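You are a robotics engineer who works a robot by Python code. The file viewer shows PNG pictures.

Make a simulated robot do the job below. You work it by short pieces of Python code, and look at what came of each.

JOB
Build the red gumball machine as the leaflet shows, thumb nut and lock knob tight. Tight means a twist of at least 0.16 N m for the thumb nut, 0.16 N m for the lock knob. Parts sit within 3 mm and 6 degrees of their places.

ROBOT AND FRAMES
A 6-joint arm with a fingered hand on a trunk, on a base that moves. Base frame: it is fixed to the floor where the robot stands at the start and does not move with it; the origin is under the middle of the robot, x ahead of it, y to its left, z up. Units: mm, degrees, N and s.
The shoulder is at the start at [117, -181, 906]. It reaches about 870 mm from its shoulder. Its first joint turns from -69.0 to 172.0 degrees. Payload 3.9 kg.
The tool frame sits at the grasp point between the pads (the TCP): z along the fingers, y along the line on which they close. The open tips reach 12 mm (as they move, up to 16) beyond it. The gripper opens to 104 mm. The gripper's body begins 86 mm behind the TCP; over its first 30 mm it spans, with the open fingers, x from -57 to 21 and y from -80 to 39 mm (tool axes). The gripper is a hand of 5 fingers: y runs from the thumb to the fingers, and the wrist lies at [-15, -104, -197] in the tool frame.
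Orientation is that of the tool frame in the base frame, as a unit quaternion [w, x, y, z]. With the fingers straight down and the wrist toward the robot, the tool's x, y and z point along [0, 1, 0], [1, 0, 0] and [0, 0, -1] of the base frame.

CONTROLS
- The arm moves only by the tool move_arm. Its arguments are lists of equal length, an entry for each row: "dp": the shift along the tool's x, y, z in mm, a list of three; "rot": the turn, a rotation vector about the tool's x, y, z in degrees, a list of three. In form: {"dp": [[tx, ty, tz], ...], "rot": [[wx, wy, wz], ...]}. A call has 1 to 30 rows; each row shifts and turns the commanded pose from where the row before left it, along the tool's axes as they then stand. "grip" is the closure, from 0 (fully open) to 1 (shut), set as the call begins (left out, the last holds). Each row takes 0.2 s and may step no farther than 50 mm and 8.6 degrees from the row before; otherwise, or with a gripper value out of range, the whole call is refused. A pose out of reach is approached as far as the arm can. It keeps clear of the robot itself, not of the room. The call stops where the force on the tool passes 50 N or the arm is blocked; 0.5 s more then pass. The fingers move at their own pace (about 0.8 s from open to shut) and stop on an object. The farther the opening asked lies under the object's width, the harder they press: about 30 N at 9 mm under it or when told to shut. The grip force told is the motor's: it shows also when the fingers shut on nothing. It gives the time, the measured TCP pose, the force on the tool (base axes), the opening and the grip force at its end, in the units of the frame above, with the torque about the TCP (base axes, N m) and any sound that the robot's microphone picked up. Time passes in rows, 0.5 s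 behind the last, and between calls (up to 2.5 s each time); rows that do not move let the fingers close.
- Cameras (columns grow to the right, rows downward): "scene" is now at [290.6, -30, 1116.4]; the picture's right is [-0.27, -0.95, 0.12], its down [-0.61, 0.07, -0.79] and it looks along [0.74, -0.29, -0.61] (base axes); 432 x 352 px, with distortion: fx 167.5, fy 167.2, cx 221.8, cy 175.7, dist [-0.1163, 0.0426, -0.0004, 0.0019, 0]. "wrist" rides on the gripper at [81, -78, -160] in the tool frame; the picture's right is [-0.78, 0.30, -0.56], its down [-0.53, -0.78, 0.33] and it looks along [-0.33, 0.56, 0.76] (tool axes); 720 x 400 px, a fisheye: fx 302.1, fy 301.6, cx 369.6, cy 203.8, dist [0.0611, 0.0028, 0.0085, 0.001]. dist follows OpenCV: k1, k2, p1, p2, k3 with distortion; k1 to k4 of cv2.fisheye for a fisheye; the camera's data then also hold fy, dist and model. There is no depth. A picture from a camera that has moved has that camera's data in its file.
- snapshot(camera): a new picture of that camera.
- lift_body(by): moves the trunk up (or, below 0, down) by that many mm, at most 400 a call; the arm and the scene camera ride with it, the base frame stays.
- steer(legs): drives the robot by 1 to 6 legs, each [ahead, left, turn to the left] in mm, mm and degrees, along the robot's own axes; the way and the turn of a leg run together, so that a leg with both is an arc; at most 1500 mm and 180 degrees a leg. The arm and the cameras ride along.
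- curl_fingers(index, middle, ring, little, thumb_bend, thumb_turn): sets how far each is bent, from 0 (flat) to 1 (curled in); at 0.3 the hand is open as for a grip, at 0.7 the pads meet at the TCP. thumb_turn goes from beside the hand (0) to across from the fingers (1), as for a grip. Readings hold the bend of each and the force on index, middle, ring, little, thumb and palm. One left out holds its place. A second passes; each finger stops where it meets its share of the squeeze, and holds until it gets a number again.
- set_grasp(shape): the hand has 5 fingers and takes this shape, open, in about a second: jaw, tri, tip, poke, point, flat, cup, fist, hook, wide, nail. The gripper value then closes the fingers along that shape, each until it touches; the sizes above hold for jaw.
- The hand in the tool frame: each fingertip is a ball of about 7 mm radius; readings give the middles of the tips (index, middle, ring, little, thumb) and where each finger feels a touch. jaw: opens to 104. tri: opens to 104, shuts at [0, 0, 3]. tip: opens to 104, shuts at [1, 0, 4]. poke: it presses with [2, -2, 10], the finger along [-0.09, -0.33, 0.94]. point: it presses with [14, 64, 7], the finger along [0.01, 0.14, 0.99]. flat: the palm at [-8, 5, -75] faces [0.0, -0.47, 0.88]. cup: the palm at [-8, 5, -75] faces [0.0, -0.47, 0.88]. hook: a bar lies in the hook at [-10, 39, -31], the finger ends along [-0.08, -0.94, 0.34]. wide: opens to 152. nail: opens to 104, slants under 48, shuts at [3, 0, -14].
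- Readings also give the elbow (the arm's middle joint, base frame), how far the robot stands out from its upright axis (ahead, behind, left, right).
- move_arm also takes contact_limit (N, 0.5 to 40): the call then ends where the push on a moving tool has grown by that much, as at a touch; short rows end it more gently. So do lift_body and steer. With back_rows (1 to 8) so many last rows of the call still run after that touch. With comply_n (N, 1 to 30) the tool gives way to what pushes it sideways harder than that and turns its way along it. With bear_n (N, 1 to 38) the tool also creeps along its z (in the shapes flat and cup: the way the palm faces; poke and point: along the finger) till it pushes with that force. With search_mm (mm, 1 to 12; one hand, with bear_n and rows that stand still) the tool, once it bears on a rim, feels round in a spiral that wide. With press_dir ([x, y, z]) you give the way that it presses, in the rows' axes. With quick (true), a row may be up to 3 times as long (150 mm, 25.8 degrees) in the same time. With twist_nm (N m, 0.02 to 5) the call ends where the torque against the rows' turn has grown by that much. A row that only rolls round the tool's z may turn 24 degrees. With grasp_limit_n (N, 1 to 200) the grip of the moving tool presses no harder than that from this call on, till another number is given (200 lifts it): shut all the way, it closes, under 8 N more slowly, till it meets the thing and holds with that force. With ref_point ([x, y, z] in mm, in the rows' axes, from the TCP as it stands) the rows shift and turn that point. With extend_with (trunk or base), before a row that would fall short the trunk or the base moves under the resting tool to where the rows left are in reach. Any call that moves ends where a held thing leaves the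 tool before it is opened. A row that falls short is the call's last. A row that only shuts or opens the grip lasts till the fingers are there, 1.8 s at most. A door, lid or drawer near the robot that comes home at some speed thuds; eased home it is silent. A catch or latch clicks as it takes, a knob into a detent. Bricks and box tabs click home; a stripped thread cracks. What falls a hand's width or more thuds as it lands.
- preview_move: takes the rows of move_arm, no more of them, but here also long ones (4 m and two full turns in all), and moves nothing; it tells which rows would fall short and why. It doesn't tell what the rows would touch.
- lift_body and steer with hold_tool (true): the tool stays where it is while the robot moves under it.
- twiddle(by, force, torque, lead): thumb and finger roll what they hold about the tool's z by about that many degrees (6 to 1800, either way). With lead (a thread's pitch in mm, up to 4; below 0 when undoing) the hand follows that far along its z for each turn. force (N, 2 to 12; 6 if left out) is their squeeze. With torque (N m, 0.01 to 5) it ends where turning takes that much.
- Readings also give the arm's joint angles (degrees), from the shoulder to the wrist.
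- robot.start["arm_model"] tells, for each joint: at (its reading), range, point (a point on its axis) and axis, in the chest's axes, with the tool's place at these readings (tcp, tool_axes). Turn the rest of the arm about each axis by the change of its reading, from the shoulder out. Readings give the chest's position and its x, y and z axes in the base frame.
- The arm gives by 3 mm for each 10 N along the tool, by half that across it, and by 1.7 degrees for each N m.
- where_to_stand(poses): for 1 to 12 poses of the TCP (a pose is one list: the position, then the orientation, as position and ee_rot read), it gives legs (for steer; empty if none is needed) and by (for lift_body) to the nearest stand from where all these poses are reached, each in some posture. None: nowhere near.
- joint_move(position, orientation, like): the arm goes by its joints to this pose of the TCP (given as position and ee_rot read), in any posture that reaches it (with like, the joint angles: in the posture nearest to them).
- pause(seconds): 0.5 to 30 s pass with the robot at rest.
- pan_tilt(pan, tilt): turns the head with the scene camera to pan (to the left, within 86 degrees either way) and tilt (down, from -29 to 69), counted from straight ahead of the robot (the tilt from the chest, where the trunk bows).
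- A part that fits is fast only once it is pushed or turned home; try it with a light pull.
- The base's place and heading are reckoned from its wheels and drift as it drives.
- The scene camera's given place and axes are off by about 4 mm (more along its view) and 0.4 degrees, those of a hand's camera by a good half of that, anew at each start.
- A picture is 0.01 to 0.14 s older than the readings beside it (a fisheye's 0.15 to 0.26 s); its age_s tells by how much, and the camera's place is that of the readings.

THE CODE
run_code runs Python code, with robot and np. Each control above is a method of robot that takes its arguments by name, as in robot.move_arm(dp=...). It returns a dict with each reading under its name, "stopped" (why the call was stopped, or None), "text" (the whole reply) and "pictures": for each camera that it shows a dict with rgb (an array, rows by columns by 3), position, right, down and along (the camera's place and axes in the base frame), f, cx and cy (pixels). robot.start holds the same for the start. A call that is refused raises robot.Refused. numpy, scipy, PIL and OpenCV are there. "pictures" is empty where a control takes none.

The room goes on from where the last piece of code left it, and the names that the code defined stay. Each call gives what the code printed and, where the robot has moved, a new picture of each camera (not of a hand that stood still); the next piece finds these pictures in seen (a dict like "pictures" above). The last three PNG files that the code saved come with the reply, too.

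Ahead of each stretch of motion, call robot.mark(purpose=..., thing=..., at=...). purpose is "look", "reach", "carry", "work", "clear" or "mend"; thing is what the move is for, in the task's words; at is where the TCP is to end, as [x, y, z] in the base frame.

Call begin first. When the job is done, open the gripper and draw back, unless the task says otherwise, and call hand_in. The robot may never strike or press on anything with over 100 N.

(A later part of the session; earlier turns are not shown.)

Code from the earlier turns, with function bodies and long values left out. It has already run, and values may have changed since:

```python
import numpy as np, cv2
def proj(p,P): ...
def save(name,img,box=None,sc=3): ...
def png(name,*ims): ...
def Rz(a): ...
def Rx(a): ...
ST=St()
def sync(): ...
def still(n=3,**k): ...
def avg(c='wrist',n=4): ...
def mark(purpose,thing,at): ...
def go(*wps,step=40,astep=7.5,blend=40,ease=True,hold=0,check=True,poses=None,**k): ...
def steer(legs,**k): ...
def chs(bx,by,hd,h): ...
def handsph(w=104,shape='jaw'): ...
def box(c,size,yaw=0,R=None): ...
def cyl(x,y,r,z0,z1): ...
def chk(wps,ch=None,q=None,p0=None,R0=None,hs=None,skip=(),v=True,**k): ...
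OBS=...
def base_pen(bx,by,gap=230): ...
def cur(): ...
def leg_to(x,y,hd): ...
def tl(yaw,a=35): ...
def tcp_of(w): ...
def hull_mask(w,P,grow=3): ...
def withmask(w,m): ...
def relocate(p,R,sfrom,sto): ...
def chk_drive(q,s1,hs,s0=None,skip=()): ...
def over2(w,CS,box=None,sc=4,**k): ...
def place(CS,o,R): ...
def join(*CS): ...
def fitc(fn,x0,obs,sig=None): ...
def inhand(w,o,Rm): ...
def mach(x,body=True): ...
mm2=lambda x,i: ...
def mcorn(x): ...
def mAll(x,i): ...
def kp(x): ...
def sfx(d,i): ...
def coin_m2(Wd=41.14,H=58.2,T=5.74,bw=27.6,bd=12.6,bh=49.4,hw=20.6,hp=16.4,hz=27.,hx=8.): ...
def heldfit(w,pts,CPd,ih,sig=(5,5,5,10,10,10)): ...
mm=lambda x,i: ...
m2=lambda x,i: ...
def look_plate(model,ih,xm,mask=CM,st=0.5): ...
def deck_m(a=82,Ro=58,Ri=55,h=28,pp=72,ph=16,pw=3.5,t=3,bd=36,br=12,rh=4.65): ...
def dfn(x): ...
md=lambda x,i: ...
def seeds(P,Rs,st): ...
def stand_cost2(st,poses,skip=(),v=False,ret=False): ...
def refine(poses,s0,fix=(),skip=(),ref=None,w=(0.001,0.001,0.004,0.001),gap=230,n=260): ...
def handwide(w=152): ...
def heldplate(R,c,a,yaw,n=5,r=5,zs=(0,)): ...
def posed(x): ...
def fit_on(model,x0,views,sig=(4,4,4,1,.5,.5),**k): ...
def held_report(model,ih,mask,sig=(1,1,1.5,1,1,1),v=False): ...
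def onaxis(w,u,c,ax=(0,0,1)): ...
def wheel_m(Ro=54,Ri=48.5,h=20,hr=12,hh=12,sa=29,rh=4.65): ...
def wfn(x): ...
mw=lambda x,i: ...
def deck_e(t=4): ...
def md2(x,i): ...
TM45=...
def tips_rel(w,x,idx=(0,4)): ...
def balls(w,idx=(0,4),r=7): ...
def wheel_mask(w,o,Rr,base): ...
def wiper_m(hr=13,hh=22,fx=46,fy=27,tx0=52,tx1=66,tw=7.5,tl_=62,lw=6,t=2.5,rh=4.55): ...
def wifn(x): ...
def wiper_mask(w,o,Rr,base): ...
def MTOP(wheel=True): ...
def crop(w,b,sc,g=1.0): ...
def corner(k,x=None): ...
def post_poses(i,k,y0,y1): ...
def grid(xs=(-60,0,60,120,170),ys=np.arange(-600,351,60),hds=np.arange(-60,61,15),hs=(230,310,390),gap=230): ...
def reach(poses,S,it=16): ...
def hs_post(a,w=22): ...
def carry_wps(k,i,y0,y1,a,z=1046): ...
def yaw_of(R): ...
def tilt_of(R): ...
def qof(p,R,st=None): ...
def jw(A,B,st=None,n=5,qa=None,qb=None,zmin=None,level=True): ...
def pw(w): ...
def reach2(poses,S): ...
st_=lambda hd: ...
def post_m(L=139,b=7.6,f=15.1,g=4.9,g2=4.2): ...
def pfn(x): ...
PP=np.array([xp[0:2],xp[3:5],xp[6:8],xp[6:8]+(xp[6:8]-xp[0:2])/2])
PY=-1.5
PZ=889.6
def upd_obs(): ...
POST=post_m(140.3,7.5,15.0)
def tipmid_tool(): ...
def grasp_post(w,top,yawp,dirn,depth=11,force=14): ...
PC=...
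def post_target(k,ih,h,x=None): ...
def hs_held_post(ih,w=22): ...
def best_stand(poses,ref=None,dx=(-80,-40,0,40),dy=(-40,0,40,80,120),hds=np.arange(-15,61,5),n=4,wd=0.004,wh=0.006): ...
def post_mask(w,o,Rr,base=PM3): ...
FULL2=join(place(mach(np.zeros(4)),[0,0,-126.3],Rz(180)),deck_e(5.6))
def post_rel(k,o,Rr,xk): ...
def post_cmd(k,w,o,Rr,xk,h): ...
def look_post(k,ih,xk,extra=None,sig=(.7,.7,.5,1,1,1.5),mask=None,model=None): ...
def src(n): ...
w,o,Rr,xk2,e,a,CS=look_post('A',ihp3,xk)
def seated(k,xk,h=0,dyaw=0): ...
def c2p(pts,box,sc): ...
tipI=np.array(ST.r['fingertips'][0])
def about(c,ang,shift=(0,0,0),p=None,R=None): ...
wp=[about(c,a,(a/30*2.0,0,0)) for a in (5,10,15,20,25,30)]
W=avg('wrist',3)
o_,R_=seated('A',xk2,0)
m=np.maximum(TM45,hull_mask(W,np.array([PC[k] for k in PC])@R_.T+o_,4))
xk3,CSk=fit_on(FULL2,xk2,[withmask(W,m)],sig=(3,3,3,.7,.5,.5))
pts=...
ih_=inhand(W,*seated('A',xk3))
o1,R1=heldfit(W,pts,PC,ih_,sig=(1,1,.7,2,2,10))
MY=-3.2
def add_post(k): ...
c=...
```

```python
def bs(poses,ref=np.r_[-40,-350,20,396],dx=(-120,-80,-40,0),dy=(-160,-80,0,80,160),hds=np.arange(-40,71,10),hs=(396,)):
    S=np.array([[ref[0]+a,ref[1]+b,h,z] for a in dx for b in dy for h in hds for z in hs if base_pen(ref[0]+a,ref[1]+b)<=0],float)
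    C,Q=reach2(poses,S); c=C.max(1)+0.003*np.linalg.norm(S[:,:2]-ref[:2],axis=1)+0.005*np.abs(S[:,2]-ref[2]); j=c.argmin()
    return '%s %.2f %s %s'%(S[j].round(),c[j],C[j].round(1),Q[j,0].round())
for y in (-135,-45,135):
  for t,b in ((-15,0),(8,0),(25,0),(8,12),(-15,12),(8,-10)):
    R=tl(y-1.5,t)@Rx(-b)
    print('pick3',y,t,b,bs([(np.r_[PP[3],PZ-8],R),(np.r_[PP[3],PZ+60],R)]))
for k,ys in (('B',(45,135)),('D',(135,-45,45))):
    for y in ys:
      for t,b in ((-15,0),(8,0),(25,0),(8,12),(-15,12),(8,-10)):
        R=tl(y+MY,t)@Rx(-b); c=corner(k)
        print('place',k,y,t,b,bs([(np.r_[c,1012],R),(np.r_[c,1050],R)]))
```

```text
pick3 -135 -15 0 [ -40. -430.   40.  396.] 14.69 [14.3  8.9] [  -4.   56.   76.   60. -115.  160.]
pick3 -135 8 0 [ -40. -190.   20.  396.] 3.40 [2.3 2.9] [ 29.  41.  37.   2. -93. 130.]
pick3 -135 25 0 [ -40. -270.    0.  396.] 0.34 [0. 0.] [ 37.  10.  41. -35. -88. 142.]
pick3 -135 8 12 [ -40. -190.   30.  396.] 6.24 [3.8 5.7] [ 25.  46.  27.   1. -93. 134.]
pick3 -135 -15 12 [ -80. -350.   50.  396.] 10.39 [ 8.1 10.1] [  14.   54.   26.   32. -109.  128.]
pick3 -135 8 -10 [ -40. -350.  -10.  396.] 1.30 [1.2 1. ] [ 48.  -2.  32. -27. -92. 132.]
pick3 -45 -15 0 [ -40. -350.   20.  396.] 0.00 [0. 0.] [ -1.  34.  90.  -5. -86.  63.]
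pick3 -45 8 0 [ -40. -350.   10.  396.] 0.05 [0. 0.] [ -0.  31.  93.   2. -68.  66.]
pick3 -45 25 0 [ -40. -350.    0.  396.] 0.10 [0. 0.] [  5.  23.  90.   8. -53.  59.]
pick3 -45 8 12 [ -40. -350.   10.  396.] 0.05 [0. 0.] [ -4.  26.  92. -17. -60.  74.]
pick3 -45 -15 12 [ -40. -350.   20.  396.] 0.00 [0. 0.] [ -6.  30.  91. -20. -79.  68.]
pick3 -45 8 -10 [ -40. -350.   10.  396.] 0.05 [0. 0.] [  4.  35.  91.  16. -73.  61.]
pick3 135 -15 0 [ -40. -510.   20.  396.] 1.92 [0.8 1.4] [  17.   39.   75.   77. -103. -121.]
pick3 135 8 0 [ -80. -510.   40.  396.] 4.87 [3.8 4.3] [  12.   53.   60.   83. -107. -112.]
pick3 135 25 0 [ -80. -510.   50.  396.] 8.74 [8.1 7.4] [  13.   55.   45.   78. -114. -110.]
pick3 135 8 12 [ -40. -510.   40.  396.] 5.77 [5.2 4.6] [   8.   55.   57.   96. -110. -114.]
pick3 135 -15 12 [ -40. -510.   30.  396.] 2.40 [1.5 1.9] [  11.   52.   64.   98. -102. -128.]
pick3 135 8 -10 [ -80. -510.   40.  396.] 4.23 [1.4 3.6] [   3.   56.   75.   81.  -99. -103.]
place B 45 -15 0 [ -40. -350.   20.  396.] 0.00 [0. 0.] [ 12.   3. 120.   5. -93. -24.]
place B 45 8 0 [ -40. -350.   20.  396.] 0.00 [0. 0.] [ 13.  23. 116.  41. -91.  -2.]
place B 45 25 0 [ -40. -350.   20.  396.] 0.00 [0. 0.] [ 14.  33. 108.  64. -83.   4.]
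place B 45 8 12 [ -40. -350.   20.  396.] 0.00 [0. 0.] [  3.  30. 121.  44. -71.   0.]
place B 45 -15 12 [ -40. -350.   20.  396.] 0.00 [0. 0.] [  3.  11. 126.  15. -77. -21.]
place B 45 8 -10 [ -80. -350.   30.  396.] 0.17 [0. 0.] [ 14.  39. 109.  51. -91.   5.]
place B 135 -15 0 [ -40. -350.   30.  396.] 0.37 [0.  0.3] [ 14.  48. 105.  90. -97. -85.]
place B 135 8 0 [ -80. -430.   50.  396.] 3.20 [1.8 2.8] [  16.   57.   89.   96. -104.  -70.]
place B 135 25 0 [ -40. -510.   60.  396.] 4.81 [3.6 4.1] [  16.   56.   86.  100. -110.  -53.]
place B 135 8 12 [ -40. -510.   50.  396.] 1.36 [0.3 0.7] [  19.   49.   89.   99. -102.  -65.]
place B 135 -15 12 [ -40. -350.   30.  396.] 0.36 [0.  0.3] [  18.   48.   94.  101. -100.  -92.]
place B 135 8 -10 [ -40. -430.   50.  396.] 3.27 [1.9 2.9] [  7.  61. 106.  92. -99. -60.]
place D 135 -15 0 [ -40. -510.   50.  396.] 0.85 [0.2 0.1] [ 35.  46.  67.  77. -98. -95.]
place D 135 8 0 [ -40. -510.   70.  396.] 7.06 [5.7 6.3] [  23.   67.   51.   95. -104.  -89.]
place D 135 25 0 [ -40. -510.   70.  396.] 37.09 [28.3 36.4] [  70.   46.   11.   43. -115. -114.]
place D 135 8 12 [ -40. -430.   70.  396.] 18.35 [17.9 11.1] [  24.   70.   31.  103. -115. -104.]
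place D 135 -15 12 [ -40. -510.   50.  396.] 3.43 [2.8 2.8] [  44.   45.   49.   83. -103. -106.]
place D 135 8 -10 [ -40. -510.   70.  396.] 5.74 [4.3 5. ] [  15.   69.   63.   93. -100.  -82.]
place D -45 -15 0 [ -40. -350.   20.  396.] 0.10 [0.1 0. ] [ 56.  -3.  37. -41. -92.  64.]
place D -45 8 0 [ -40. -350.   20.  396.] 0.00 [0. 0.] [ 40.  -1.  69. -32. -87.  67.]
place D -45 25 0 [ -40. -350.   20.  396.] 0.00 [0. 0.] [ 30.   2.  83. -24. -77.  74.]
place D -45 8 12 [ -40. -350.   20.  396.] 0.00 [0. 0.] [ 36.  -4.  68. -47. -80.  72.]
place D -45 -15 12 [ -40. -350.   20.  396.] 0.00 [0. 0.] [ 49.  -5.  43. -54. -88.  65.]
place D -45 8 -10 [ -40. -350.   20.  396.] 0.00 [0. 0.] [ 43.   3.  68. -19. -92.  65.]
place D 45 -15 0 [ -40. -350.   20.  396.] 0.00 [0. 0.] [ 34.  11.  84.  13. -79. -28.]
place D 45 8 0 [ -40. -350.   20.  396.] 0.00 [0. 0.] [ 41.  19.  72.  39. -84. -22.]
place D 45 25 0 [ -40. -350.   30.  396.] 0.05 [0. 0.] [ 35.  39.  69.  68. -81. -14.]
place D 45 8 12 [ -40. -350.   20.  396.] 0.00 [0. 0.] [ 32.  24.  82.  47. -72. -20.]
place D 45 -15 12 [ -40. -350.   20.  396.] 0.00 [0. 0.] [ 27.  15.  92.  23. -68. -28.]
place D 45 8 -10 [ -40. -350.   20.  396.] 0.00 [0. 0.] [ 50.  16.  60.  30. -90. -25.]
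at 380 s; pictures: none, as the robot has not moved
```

```python
c=corner('C')
for t in (0,8,16,25):
    poses=[(np.r_[PP[0],PZ-8],tl(45-1.5,t)),(np.r_[PP[0],PZ+80],tl(45-1.5,t)),(np.r_[c,1012],tl(-45+MY,t)),(np.r_[c,1065],tl(-45+MY,t))]
    print(t); best_stand(poses,ref=cur(),dx=(-40,0,20,40),dy=(-40,0,40,80),hds=np.arange(0,46,3),n=3)
print(OBS['posts'] if not callable(OBS['posts']) else 'callable')
print(ST.p,yaw_of(ST.R),tilt_of(ST.R))
```

```text
0
[ -58. -273.   15.  394.] 3.85 [0.  1.5 3.3 2.2] [  2.  47.  88.  68. -59. -35.]
[ -38. -273.   15.  394.] 3.92 [0.2 3.4 1.5 1.6] [ -4.  50.  93.  69. -55. -32.]
[ -38. -273.   12.  394.] 3.92 [0.  0.8 3.4 2.6] [  2.  44.  91.  65. -62. -36.]
8
[ -58. -273.   15.  394.] 1.63 [0.  1.  1.  1.1] [  8.  47.  80.  75. -66. -39.]
[ -78. -273.   18.  394.] 2.11 [0.1 1.6 0.2 0. ] [  8.  49.  77.  78. -64. -40.]
[ -58. -313.   18.  394.] 2.19 [0.  1.9 1.1 1.2] [  1.  48.  88.  74. -61. -31.]
16
[ -78. -353.   21.  394.] 1.01 [0.  0.8 0.8 0.9] [  7.  46.  81.  78. -66. -30.]
[ -78. -313.   18.  394.] 1.10 [0.  0.6 0.6 0.8] [ 13.  45.  73.  78. -71. -38.]
[ -78. -273.   15.  394.] 1.14 [0.2 0.3 0.5 0.6] [ 21.  43.  63.  77. -76. -46.]
25
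[ -78. -393.   24.  394.] 1.21 [0.  0.8 0.8 0.9] [  8.  46.  77.  85. -68. -28.]
[ -78. -353.   21.  394.] 1.30 [0.  0.6 1.2 1. ] [ 14.  45.  70.  84. -73. -35.]
[-118. -353.   24.  394.] 1.37 [1.1 0.6 0.2 0. ] [ 23.  44.  56.  83. -75. -41.]
('b', array([ 474., -668.,  816.]), array([12., 90., 76.]), array([[ 1.  ,  0.05,  0.  ],
       [-0.05,  1.  , -0.  ],
       [-0.  ,  0.  ,  1.  ]]))
[ 494.01 -285.83 1014.2 ] 23.51573075078757 7.382036000193204
at 380 s; pictures: none, as the robot has not moved
```

```python
sC=np.array([-78.4,-353.4,21,394.])
OBS['posts']=box([477,-667,816],[30,180,148],-2.9)
hs=handsph(42,'tip')
w1=[(ST.p+[0,0,28],ST.R),(np.array([462,-300,1062.]),tl(38,10))]
r1=chk(w1,hs=hs,skip=('postA',))
r1=chk(w1[1:],p0=w1[0][0],R0=w1[0][1],hs=hs)
print(chk_drive(r1['q'],sC,hs))
p2,R2=relocate(*w1[-1],cur(),sC); print(p2,yaw_of(R2))
pre=(np.r_[PP[0],PZ+45],tl(43.5,14))
w2=[(np.r_[PP[0]+[-5,10],PZ+95],tl(38,14)),pre]
r2=chk(w2,ch=chs(*sC),q=r1['q'],p0=p2,R0=R2,hs=hs)
```

```text
err 0.0 sv 26 margin 15 dq 12 q [ -5.  60. 129.  46. -70.  44.] {'rod': (28, 8), 'ring': (97, 21), 'wiperhub': (102, 27), 'pin-11': (108, 37)}
err 0.0 sv 26 margin 15 dq 10 q [ -5.  60. 129.  46. -70.  44.] {'postA': (18, 21), 'rod': (36, 8), 'ring': (123, 37), 'wiperhub': (127, 27)}
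drive {'postA': (32, 21), 'rod': (49, 8), 'wiperhub': (133, 21), 'ring': (137, 21)} basepen 0
None
[ 439.34 -517.2  1062.  ] 14.799999999999999
err 0.0 sv 15 margin 15 dq 19 q [  4.  53.  91.  80. -65. -22.] {'posts': (36, 37), 'leaflet': (112, 8), 'deckp': (135, 21), 'pin-1-1': (136, 21)}
at 380 s; pictures: none, as the robot has not moved
```

```python
w1=[(ST.p+[0,0,28],ST.R),(np.array([487,-280,1064.]),tl(20,10))]
r1=chk(w1,hs=hs,skip=('postA',))
r1=chk(w1[1:],p0=w1[0][0],R0=w1[0][1],hs=hs)
chk_drive(r1['q'],sC,hs)
p2,R2=relocate(*w1[-1],cur(),sC); print(p2,yaw_of(R2))
w2=jw((p2,R2),pre,sC,n=3,zmin=[1064,1040,990,935]); pw(w2)
r2=chk(w2,ch=chs(*sC),q=r1['q'],p0=p2,R0=R2,hs=hs)
```

```text
err 0.0 sv 50 margin 20 dq 10 q [ 10.  33. 124.  23. -94.  43.] {'rod': (28, 8), 'ring': (97, 21), 'wiperhub': (102, 27), 'pin-11': (108, 37)}
err 0.0 sv 50 margin 20 dq 6 q [ 10.  33. 124.  23. -94.  43.] {'postA': (18, 21), 'rod': (36, 8), 'ring': (123, 37), 'wiperhub': (127, 27)}
drive {'rod': (24, 19), 'postA': (35, 21), 'wiperhub': (122, 21), 'ring': (137, 21)} basepen 0
[ 470.19 -508.67 1064.  ] -3.200000000000008
[((471, -524, 1040), 18), ((470, -552, 990), 34), ((479, -591, 934), 43)]
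err 0.0 sv 43 margin 19 dq 15 q [  4.  53.  91.  80. -65. -22.] {'posts': (36, 37), 'leaflet': (112, 8), 'pin-1-1': (129, 21), 'deckp': (132, 21)}
at 380 s; pictures: none, as the robot has not moved
```

```python
mark('clear','post',w1[-1][0])
r=go(*w1,step=25,blend=12)
mark('reach','post',np.r_[PP[0],PZ-8])
r=steer([leg_to(*sC[:3])])
sync(); print(cur())
w2=jw((ST.p,ST.R),pre,cur(),n=3,zmin=[1064,1040,990,935]); pw(w2)
r2=chk(w2,hs=hs)
if r2['cl']>20 and r2['err']<1: r=go(*w2)
W=avg('wrist',4); save('a.png',W['rgb'],(220,150,460,400),5)
```

```text
t 381.4 stop None | p [ 488.  -281.5 1065. ] err [ 1.  -1.5  1. ] rerr [-0.08 -0.16  0.34] | F [0.4, -0.8, 0.5] M [-0.01, 0.01, 0.0] | w 42.3 gf 0.1 [0.0, 0.0, 0.0, 0.0, 0.1, 0.0] | q [9.4, 33.6, 0.0, 124.0, 22.6, -93.0, 42.6]
   > joints allow a turn about the tool's z of: [40.0, -120.0]
t 383.1 stop None | p [ 469.7 -512.2 1063.6] err [0. 0. 0.] rerr [0. 0. 0.] | F [-0.6, 0.4, 0.0] M [0.01, 0.01, 0.01] | w 42.3 gf 0.1 [0.1, 0.0, 0.0, 0.0, 0.0, 0.0] | q [9.4, 33.7, 0.0, 124.0, 22.6, -93.0, 42.6]
   base [-81.1, -351.1, 20.6] chest [-105.3, -363.7, 1343.5] out [505.0, 323.0, 284.0, 441.0]
[ -81.1 -351.1   20.6  394. ]
[((471, -527, 1040), 17), ((471, -554, 990), 34), ((479, -591, 934), 43)]
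err 0.0 sv 45 margin 20 dq 15 q [  5.  52.  90.  79. -66. -23.] {'posts': (36, 37), 'leaflet': (112, 8), 'pin-1-1': (131, 21), 'deckp': (133, 21)}
t 385.8 stop None | p [ 479.6 -589.6  936. ] err [-0.02  1.98  1.4 ] rerr [ 0.24  0.02 -0.04] | F [-0.3, -0.4, -0.6] M [-0.02, -0.04, -0.02] | w 42.3 gf 0.1 [0.0, 0.0, 0.1, 0.0, 0.1, 0.0] | q [5.2, 51.6, 0.0, 90.7, 78.1, -66.1, -21.9]
   > joints allow a turn about the tool's z of: [120.0, -70.0]
at 386 s; pictures: scene, wrist, a.png
```

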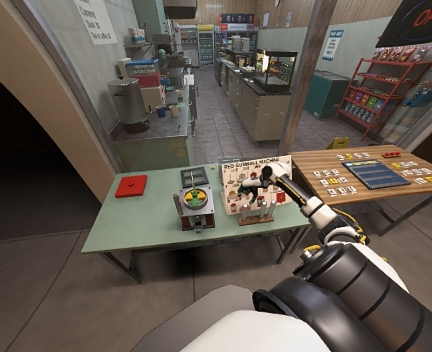

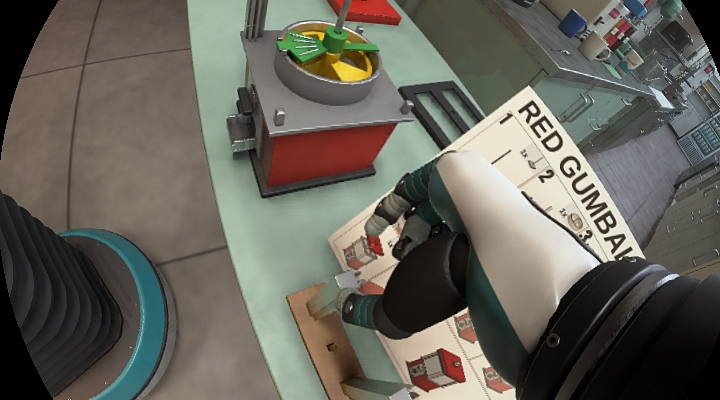

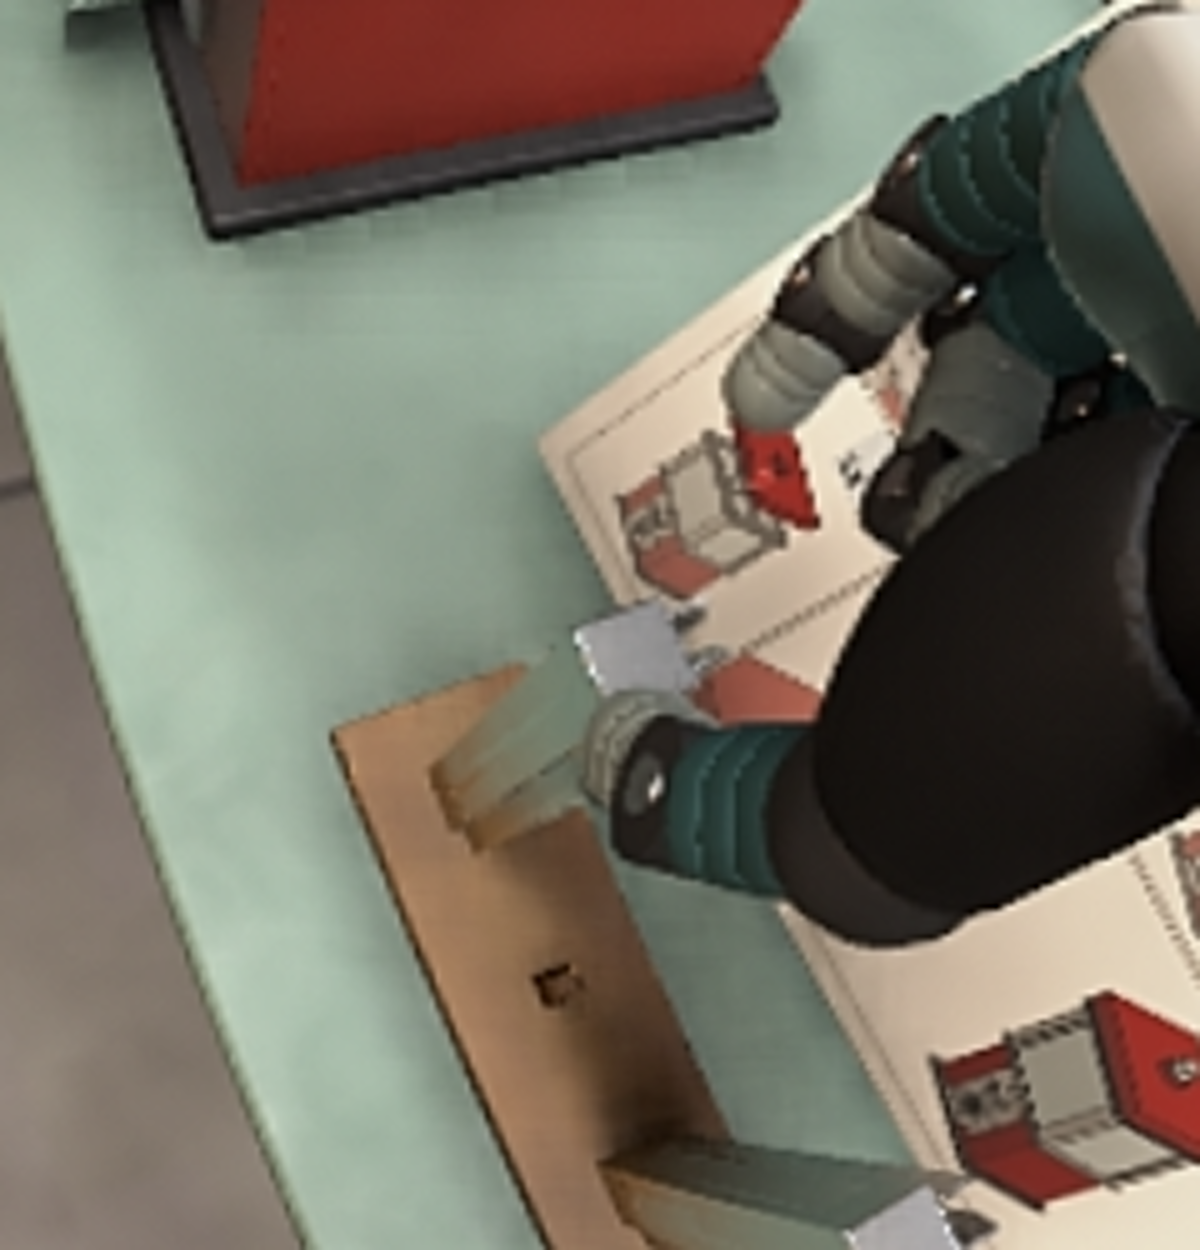

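```python
W0=W
save('a.png',W['rgb'],(295,255,385,335),12)
xk4,CSk=fit_on(FULL2,xk3,[withmask(W,TM45)],sig=(5,5,4,1,.7,.7))
png('b.png',over2(W,CSk,(220,0,430,210),5))
```

```text
x [ 567.49 -350.07  879.7   176.64    0.06    0.09] 
 sd [0.15 0.22 0.25 0.07 0.09 0.09] n [320] mad [0.15]
box (220, 0, 430, 210) sc 5
at 386 s; pictures: a.png, b.png
```

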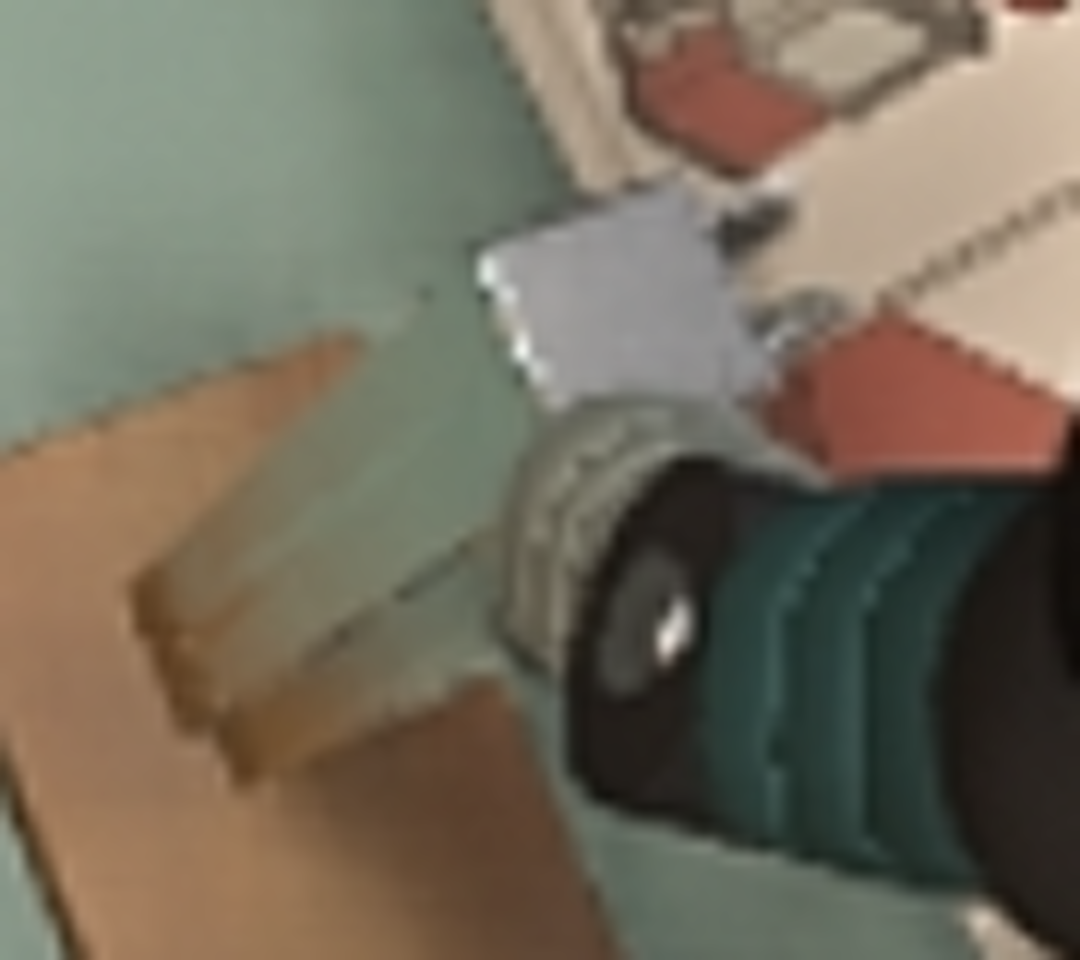

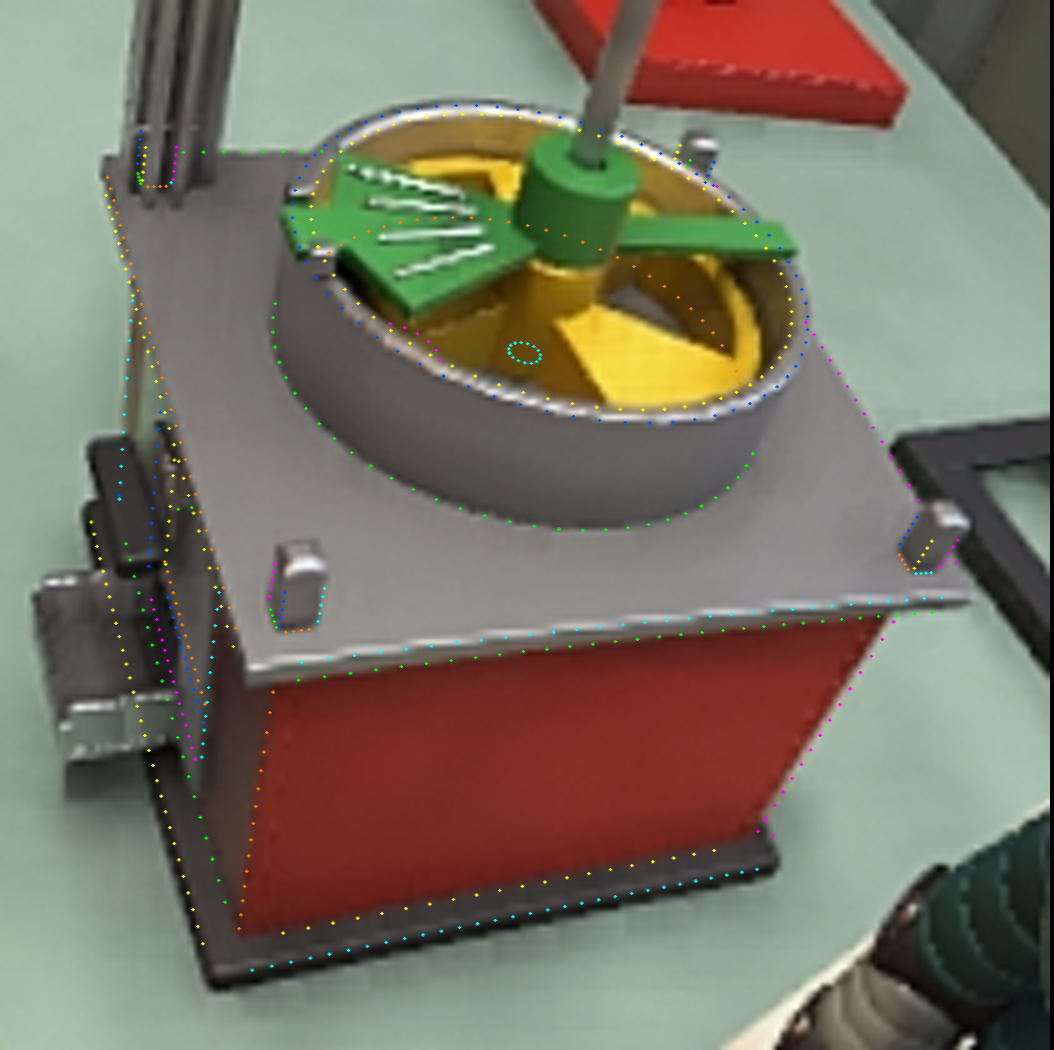

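```python
pts=c2p({'a':(472,258),'b':(680,178),'c':(775,385),'A':(130,587),'D':(188,730),'Y1':(240,787),'x1':(790,198),'x2':(840,305)},(295,255),12)
def rackfit(w,pts,i,sig=(5,5,1.0,3,.5,.5)):
    x0=np.r_[PP[i],PZ,PY,0,0]
    def fn(x):
        o,R=posed(x); return {k:o+R@np.array(v) for k,v in PC.items()}
    x=fitc(fn,x0,[(w,pts)],sig); return x
xp=rackfit(W,pts,0); print(xp)
o_,R_=posed(xp)
print({k:np.round(proj(W,o_+R_@np.array(PC[k])).ravel()-pts[k],1).tolist() for k in pts})
png('a.png',over2(W,place(POST,o_,R_),(295,255,385,335),12))
print(tips_rel(W,xp), ST.r['fingertips'], tipmid_tool(), tcp_of(W)[0])
```

```text
corners x [ 479.83 -592.3   889.31   -2.01    0.22   -0.07] res 1.2
[ 479.83 -592.3   889.31   -2.01    0.22   -0.07]
{'a': [0.1, -0.2], 'b': [-0.3, 0.2], 'c': [-0.6, 0.3], 'A': [-0.2, 0.2], 'D': [-0.2, -0.1], 'Y1': [0.4, 0.0], 'x1': [0.1, -1.2], 'x2': [0.7, 0.3]}
box (295, 255, 385, 335) sc 12
[[ 18.43  23.15  43.58]
 [-20.69 -15.09  43.52]] [[0.6, 26.6, 3.2], [-7.7, -3.5, -47.2], [-24.7, -7.2, -55.4], [-37.5, -8.7, -61.7], [-0.2, -28.1, 3.1]] [ 0.4 -0.8  3.6] [ 479.91 -588.45  935.86]
at 386 s; pictures: a.png
```

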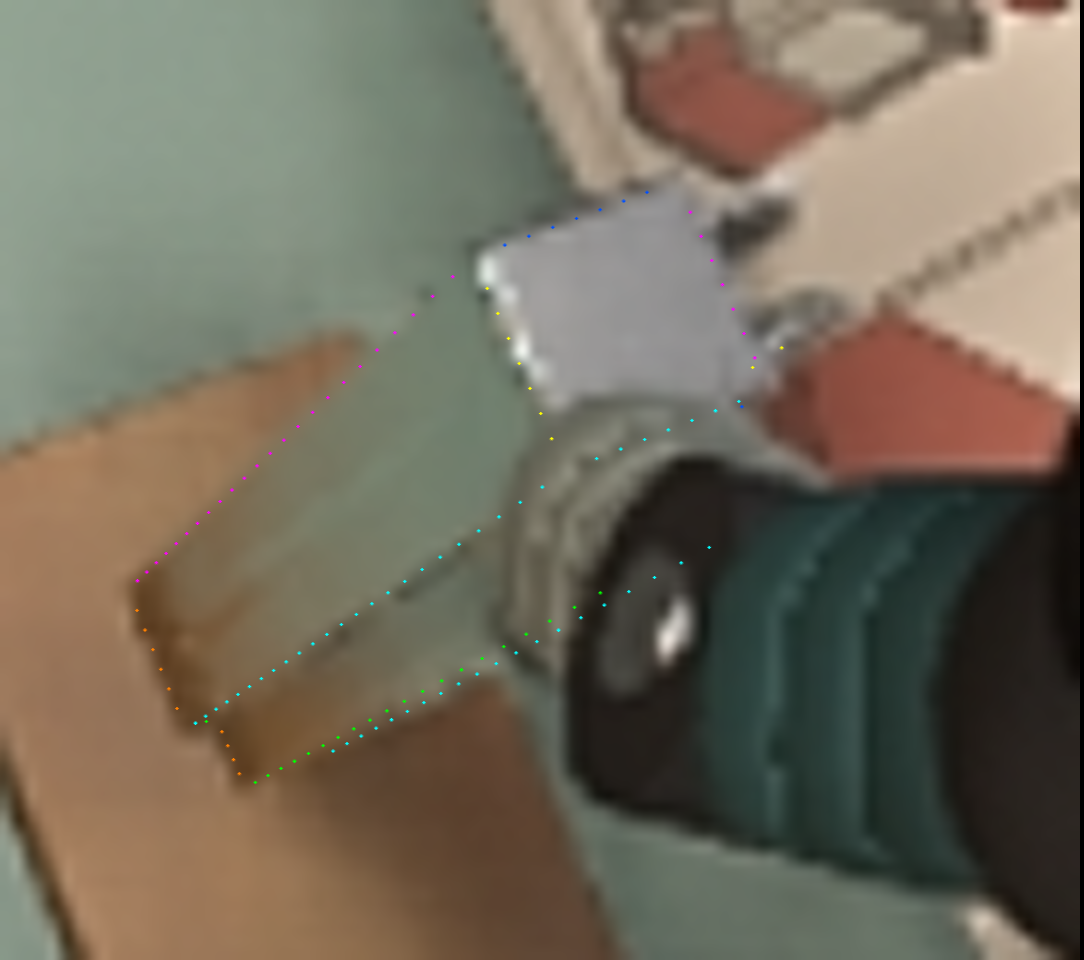

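```python
def grasp_diag(w,xp,depth=12,force=10,lat=2.0):
    p,R=tcp_of(w); tgt=xp[:3]+Rz(xp[3])@np.array([1,-1,0])/2**.5*lat+[0,0,-depth]
    d=tgt-(p+R@tipmid_tool()); print('move',d)
    Rk=ST.R.copy(); p0=ST.p+d
    r=go((p0+[0,0,22],Rk),(p0,Rk),step=8,blend=5,contact_limit=3)
    if r['stopped']: raise RuntimeError('touch')
    return avg('wrist',3)
W=grasp_diag(W,xp)
o_,R_=posed(xp)
png('a.png',over2(W,place(POST,o_,R_),(280,200,420,330),8))
```

```text
move [  2.74  -5.68 -55.16]
t 388.7 stop None | p [ 483.5 -596.7  880. ] err [1.14 0.57 0.56] rerr [ 0.24  0.02 -0.04] | F [0.2, -0.1, -0.3] M [-0.01, -0.02, 0.01] | w 42.3 gf 0.1 [0.0, 0.1, 0.0, 0.1, 0.0, 0.1] | q [8.0, 44.9, 0.0, 80.5, 75.1, -65.7, -31.1]
   > joints allow a turn about the tool's z of: [170.0, -40.0]
box (280, 200, 420, 330) sc 8
at 389 s; pictures: scene, wrist, a.png
```

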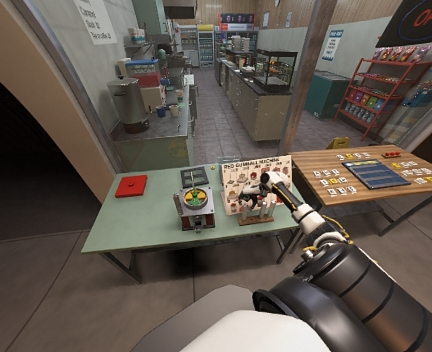

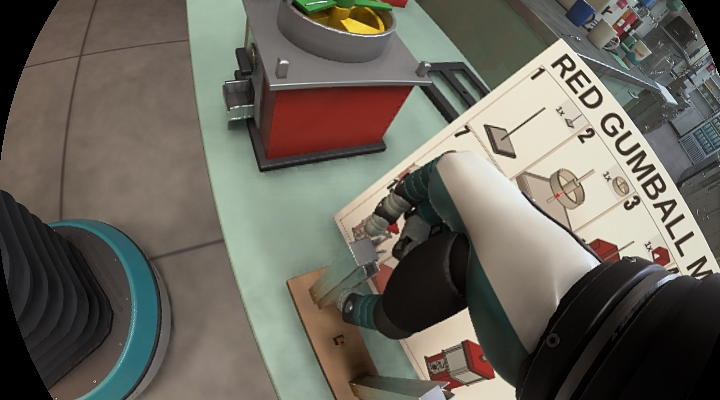

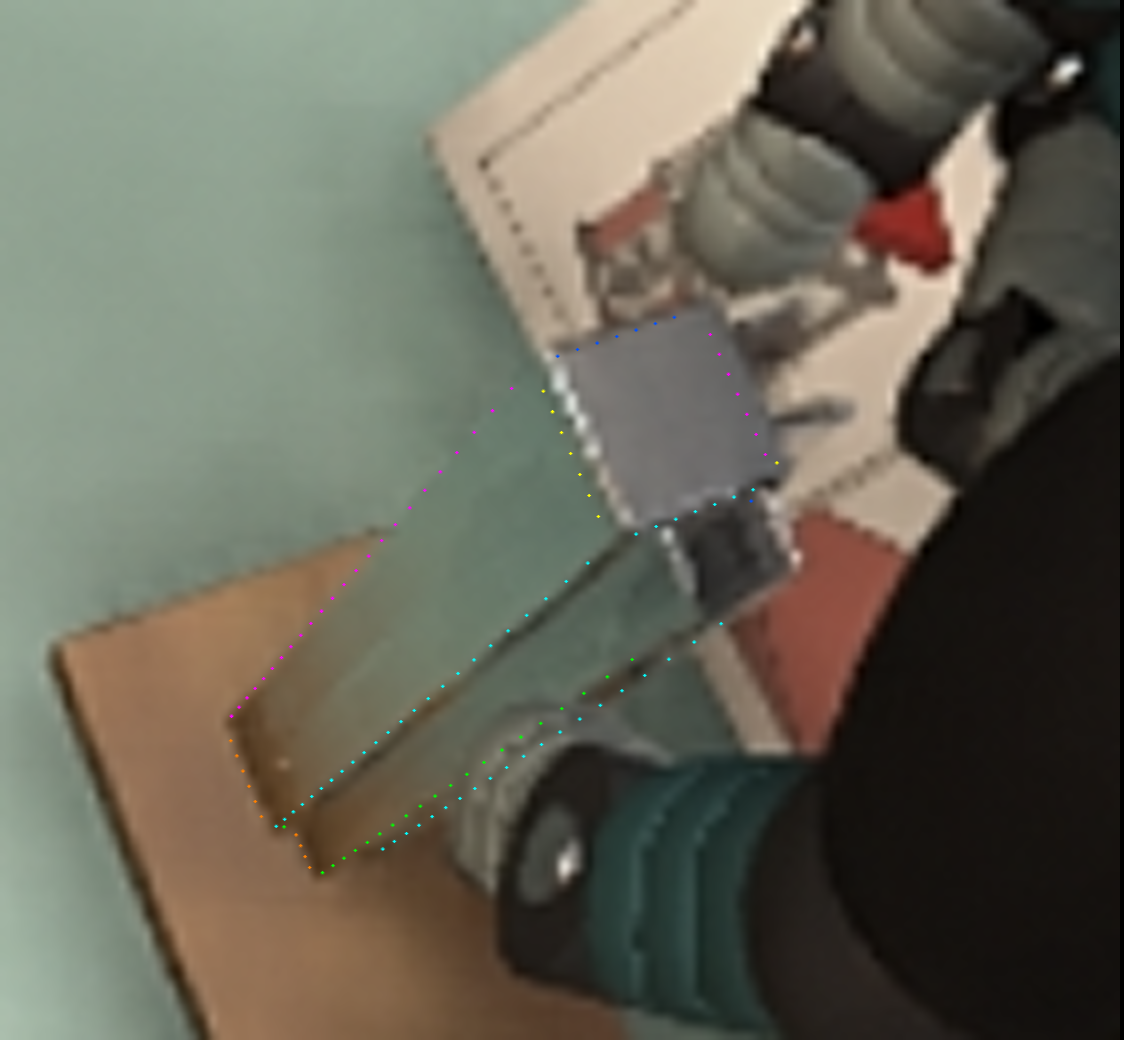

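```python
pts=c2p({'a':(540,362),'b':(715,300),'c':(795,468),'d':(628,533),'A':(228,718),'D':(275,833),'Y1':(320,880),'x2':(852,405),'y1':(700,612),'y2':(800,567)},(280,200),8)
xp1=rackfit(W,pts,0); 
o_,R_=posed(xp1)
print({k:np.round(proj(W,o_+R_@np.array(PC[k])).ravel()-pts[k],1).tolist() for k in pts})
def diag_rel(w,xp):
    p,R=tcp_of(w); m=(p+R@tipmid_tool()-xp[:3])@Rz(xp[3]+45); print('along,lat,z',m*[1,-1,1],'yaw',yaw_of(R)-xp[3]); return m
diag_rel(W,xp1)
```

```text
corners x [ 481.03 -592.13  889.76   -1.15    0.09    0.17] res 0.7
{'a': [0.6, -0.6], 'b': [-0.6, -0.1], 'c': [-0.5, 0.2], 'd': [-0.2, 0.2], 'A': [0.1, 0.7], 'D': [-0.1, -0.2], 'Y1': [0.1, -0.5], 'x2': [0.1, 0.1], 'y1': [0.1, -0.1], 'y2': [0.3, 0.3]}
along,lat,z [ -1.51   3.09 -12.46] yaw 44.72810585671599
at 389 s; pictures: none, as the robot has not moved
```

```python
d=Rz(xp1[3]+45)@np.array([1.2,1.4,0])
go((ST.p+d,ST.R),step=2,blend=1)
r=still(1,grip=1,grasp_limit_n=10); r=still(2); print(r['fingertips'],r['touch'])
W=avg('wrist',3)
png('a.png',over2(W,place(POST,o_,R_),(280,200,420,330),8))
```

```text
t 389.1 stop None | p [ 482.  -595.6  881.5] err [-0.25 -0.17  2.06] rerr [ 0.24  0.02 -0.04] | F [-0.2, -0.7, 0.4] M [-0.01, 0.0, 0.01] | w 42.3 gf 0.0 [0.0, 0.1, 0.1, 0.0, 0.1, 0.1] | q [7.7, 44.9, 0.0, 81.1, 74.9, -65.6, -30.6]
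   > joints allow a turn about the tool's z of: [170.0, -50.0]
t 390.7 stop None | p [ 482.  -595.7  881.3] err [-0.25 -0.27  1.86] rerr [ 0.24  0.02 -0.04] | F [-0.4, 0.7, -0.2] M [0.02, -0.04, 0.01] | w 21.0 gf 5.7 [5.4, 0.0, 0.0, 0.0, 5.3, 0.0] | q [7.7, 44.9, 0.0, 81.1, 74.9, -65.6, -30.7]
   > mean force: [-0.11, -0.08, 0.17]
   > touch: [[0.4, 10.4, 4.1], -, -, -, [-0.5, -11.3, 2.8]]
   > joints allow a turn about the tool's z of: [170.0, -50.0]
t 391.4 stop None | p [ 482.  -595.5  881.5] err [-0.25 -0.07  2.06] rerr [ 0.24  0.02 -0.04] | F [0.7, 0.5, 0.1] M [0.01, -0.03, 0.01] | w 19.6 gf 4.3 [3.9, 0.1, 0.0, 0.0, 3.7, 0.1] | q [7.7, 44.9, 0.0, 81.1, 75.0, -65.6, -30.7]
   > mean force: [-0.16, 0.05, 0.55]
   > touch: [[-0.4, 10.6, 4.2], -, -, -, [-0.6, -12.2, 3.0]]
   > joints allow a turn about the tool's z of: [170.0, -50.0]
[[0.3, 16.3, 4.7], [-8.1, -2.8, -55.1], [-25.2, -7.6, -62.0], [-35.5, -6.9, -68.1], [-0.6, -17.9, 2.9]] [[-0.4, 10.6, 4.2], None, None, None, [-0.6, -12.2, 3.0]]
box (280, 200, 420, 330) sc 8
at 391 s; pictures: scene, wrist, a.png
```

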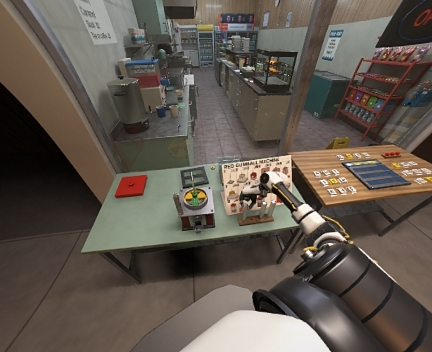

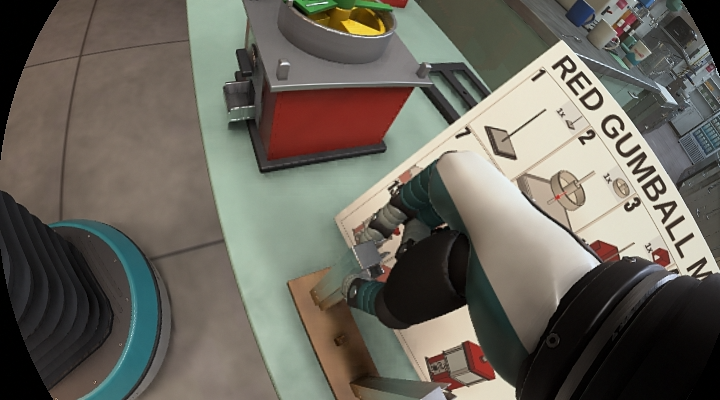

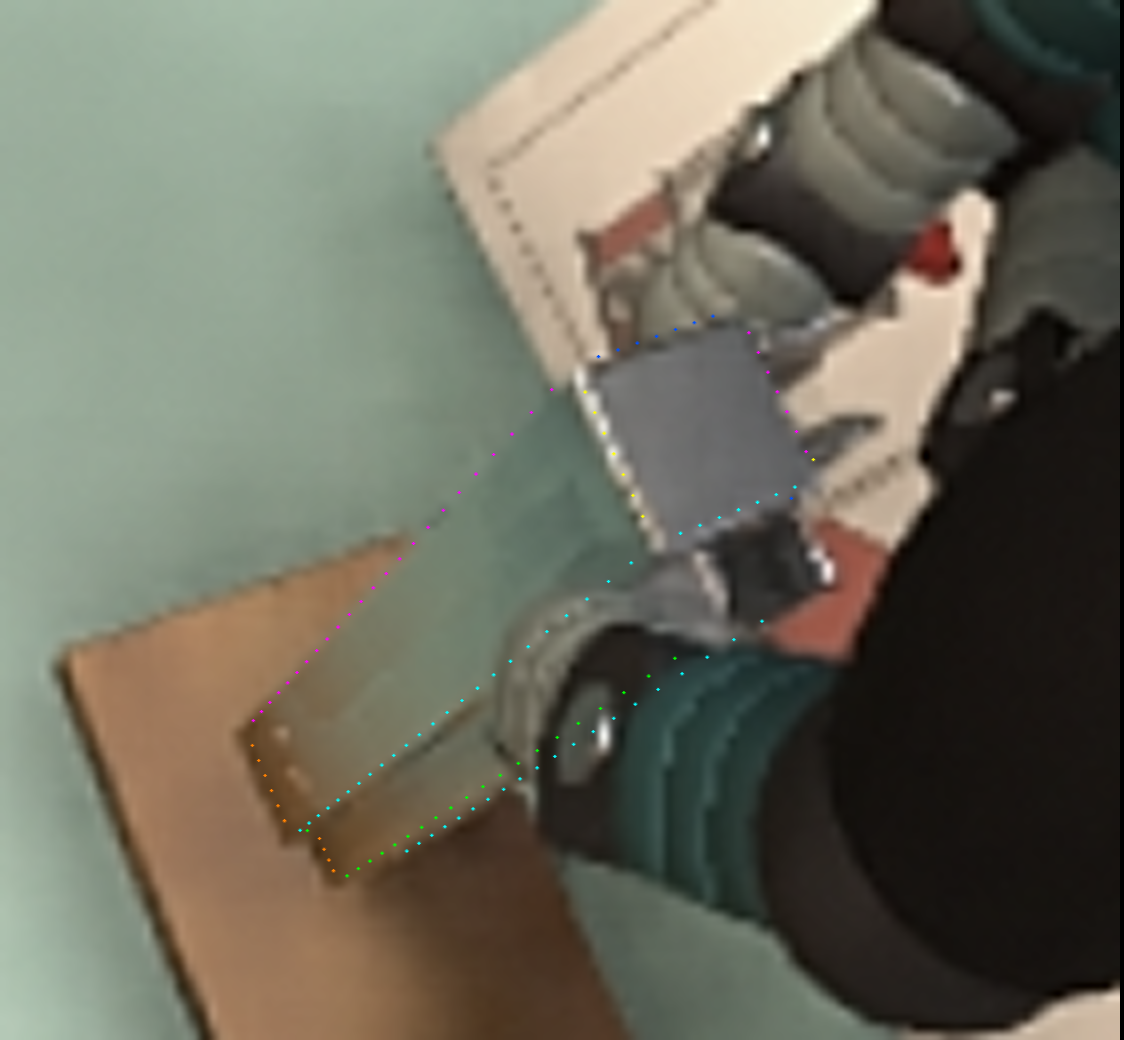

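```python
r=still(2,grip=1,grasp_limit_n=11)
if r['finger_force']>7:
    mark('carry','post',np.r_[corner('C'),1012])
    r=go((ST.p+[0,0,30],ST.R),step=7,contact_limit=4)
print(r['fingertips'],r['touch'])
W=avg('wrist',3)
save('a.png',W['rgb'],(280,200,420,330),8)
```

```text
t 391.9 stop None | p [ 482.  -595.6  881.4] err [-0.25 -0.17  1.96] rerr [ 0.24  0.02 -0.04] | F [-0.2, -0.8, 0.6] M [0.0, 0.0, 0.01] | w 19.7 gf 4.9 [4.5, 0.0, 0.1, 0.0, 4.2, 0.1] | q [7.7, 44.9, 0.0, 81.1, 74.9, -65.6, -30.7]
   > mean force: [-0.44, 0.11, 0.36]
   > touch: [[0.8, 9.9, 3.5], -, -, -, [0.1, -11.9, 2.5]]
   > joints allow a turn about the tool's z of: [170.0, -50.0]
[[0.2, 15.0, 4.3], [-7.9, -3.1, -56.1], [-24.8, -6.5, -62.5], [-36.0, -5.9, -69.0], [-0.6, -17.9, 2.9]] [[0.8, 9.9, 3.5], None, None, None, [0.1, -11.9, 2.5]]
at 392 s; pictures: scene, wrist, a.png
```

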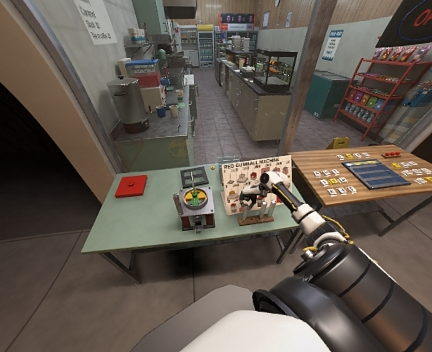

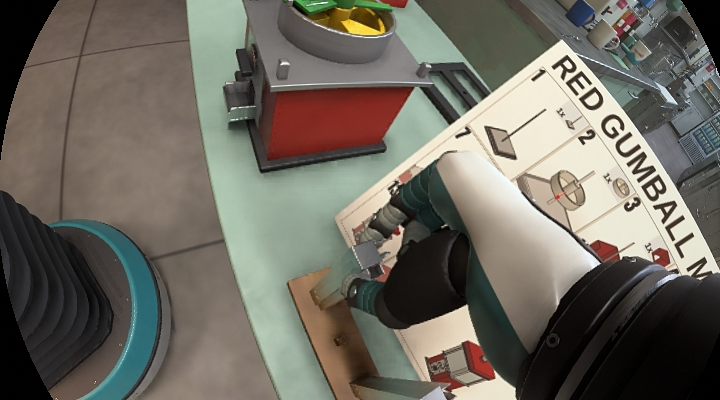

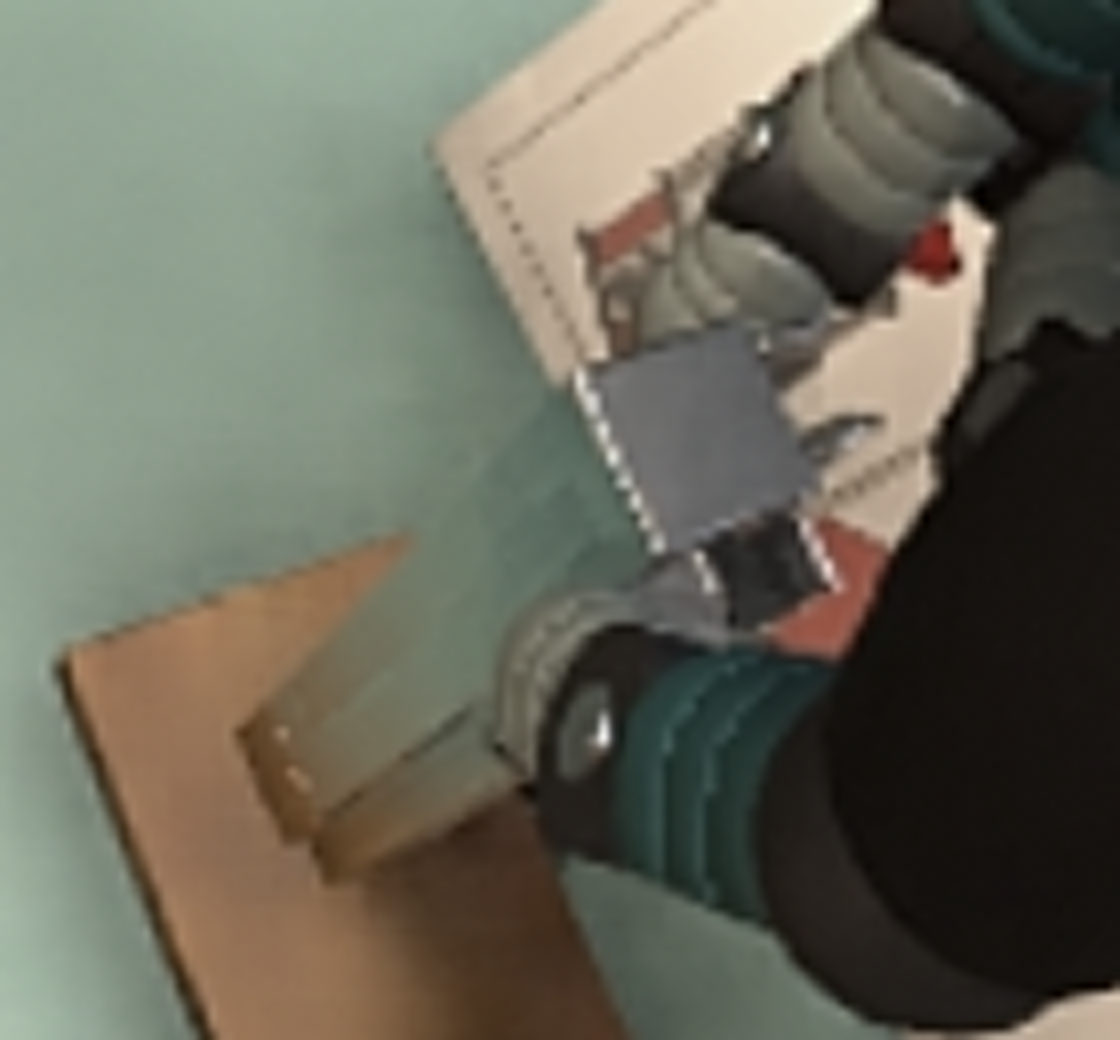

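```python
W1=W
pts=c2p({'a':(572,372),'b':(750,315),'c':(825,490),'d':(660,555),'A':(236,735),'D':(286,846),'Y1':(330,888),'x2':(882,420),'y1':(735,630),'y2':(838,588)},(280,200),8)
xp2=rackfit(W,pts,0); diag_rel(W,xp2); ih=inhand(W,*posed(xp2)); print(ih)
mark('carry','post',np.r_[corner('C'),1012])
r=go((ST.p+[0,0,32],ST.R),step=7,contact_limit=4)
print(r['fingertips'],r['touch'])
W=avg('wrist',3)
p,R=tcp_of(W)
png('a.png',over2(W,place(POST,p+R@ih[0],R@ih[1]),(280,200,420,330),8))
```

```text
corners x [ 480.68 -593.27  890.54   -1.21    0.23    0.59] res 1.0
along,lat,z [ -0.8    0.44 -13.55] yaw 44.72354550986847
(array([ 4.18, -0.01, -9.42]), array([[-0.68,  0.69,  0.24],
       [ 0.71,  0.7 ,  0.  ],
       [-0.16,  0.17, -0.97]]))
t 393.8 stop None | p [ 480.7 -594.9  912.9] err [-1.55  0.53  1.46] rerr [ 0.24  0.02 -0.04] | F [-0.5, -0.2, -2.1] M [0.03, -0.03, 0.0] | w 18.9 gf 10.8 [9.8, 0.0, 0.0, 0.0, 9.5, 0.0] | q [6.3, 48.9, 0.0, 86.3, 77.0, -66.0, -26.0]
   > touch: [[-0.5, 10.5, 3.9], -, -, -, [-0.1, -12.4, 2.3]]
   > joints allow a turn about the tool's z of: [140.0, -50.0]
[[0.2, 15.0, 4.3], [-8.3, -1.6, -59.7], [-24.9, -5.2, -64.6], [-36.2, -5.5, -70.9], [-0.5, -16.6, 2.7]] [[-0.5, 10.5, 3.9], None, None, None, [-0.1, -12.4, 2.3]]
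box (280, 200, 420, 330) sc 8
at 394 s; pictures: scene, wrist, a.png
```

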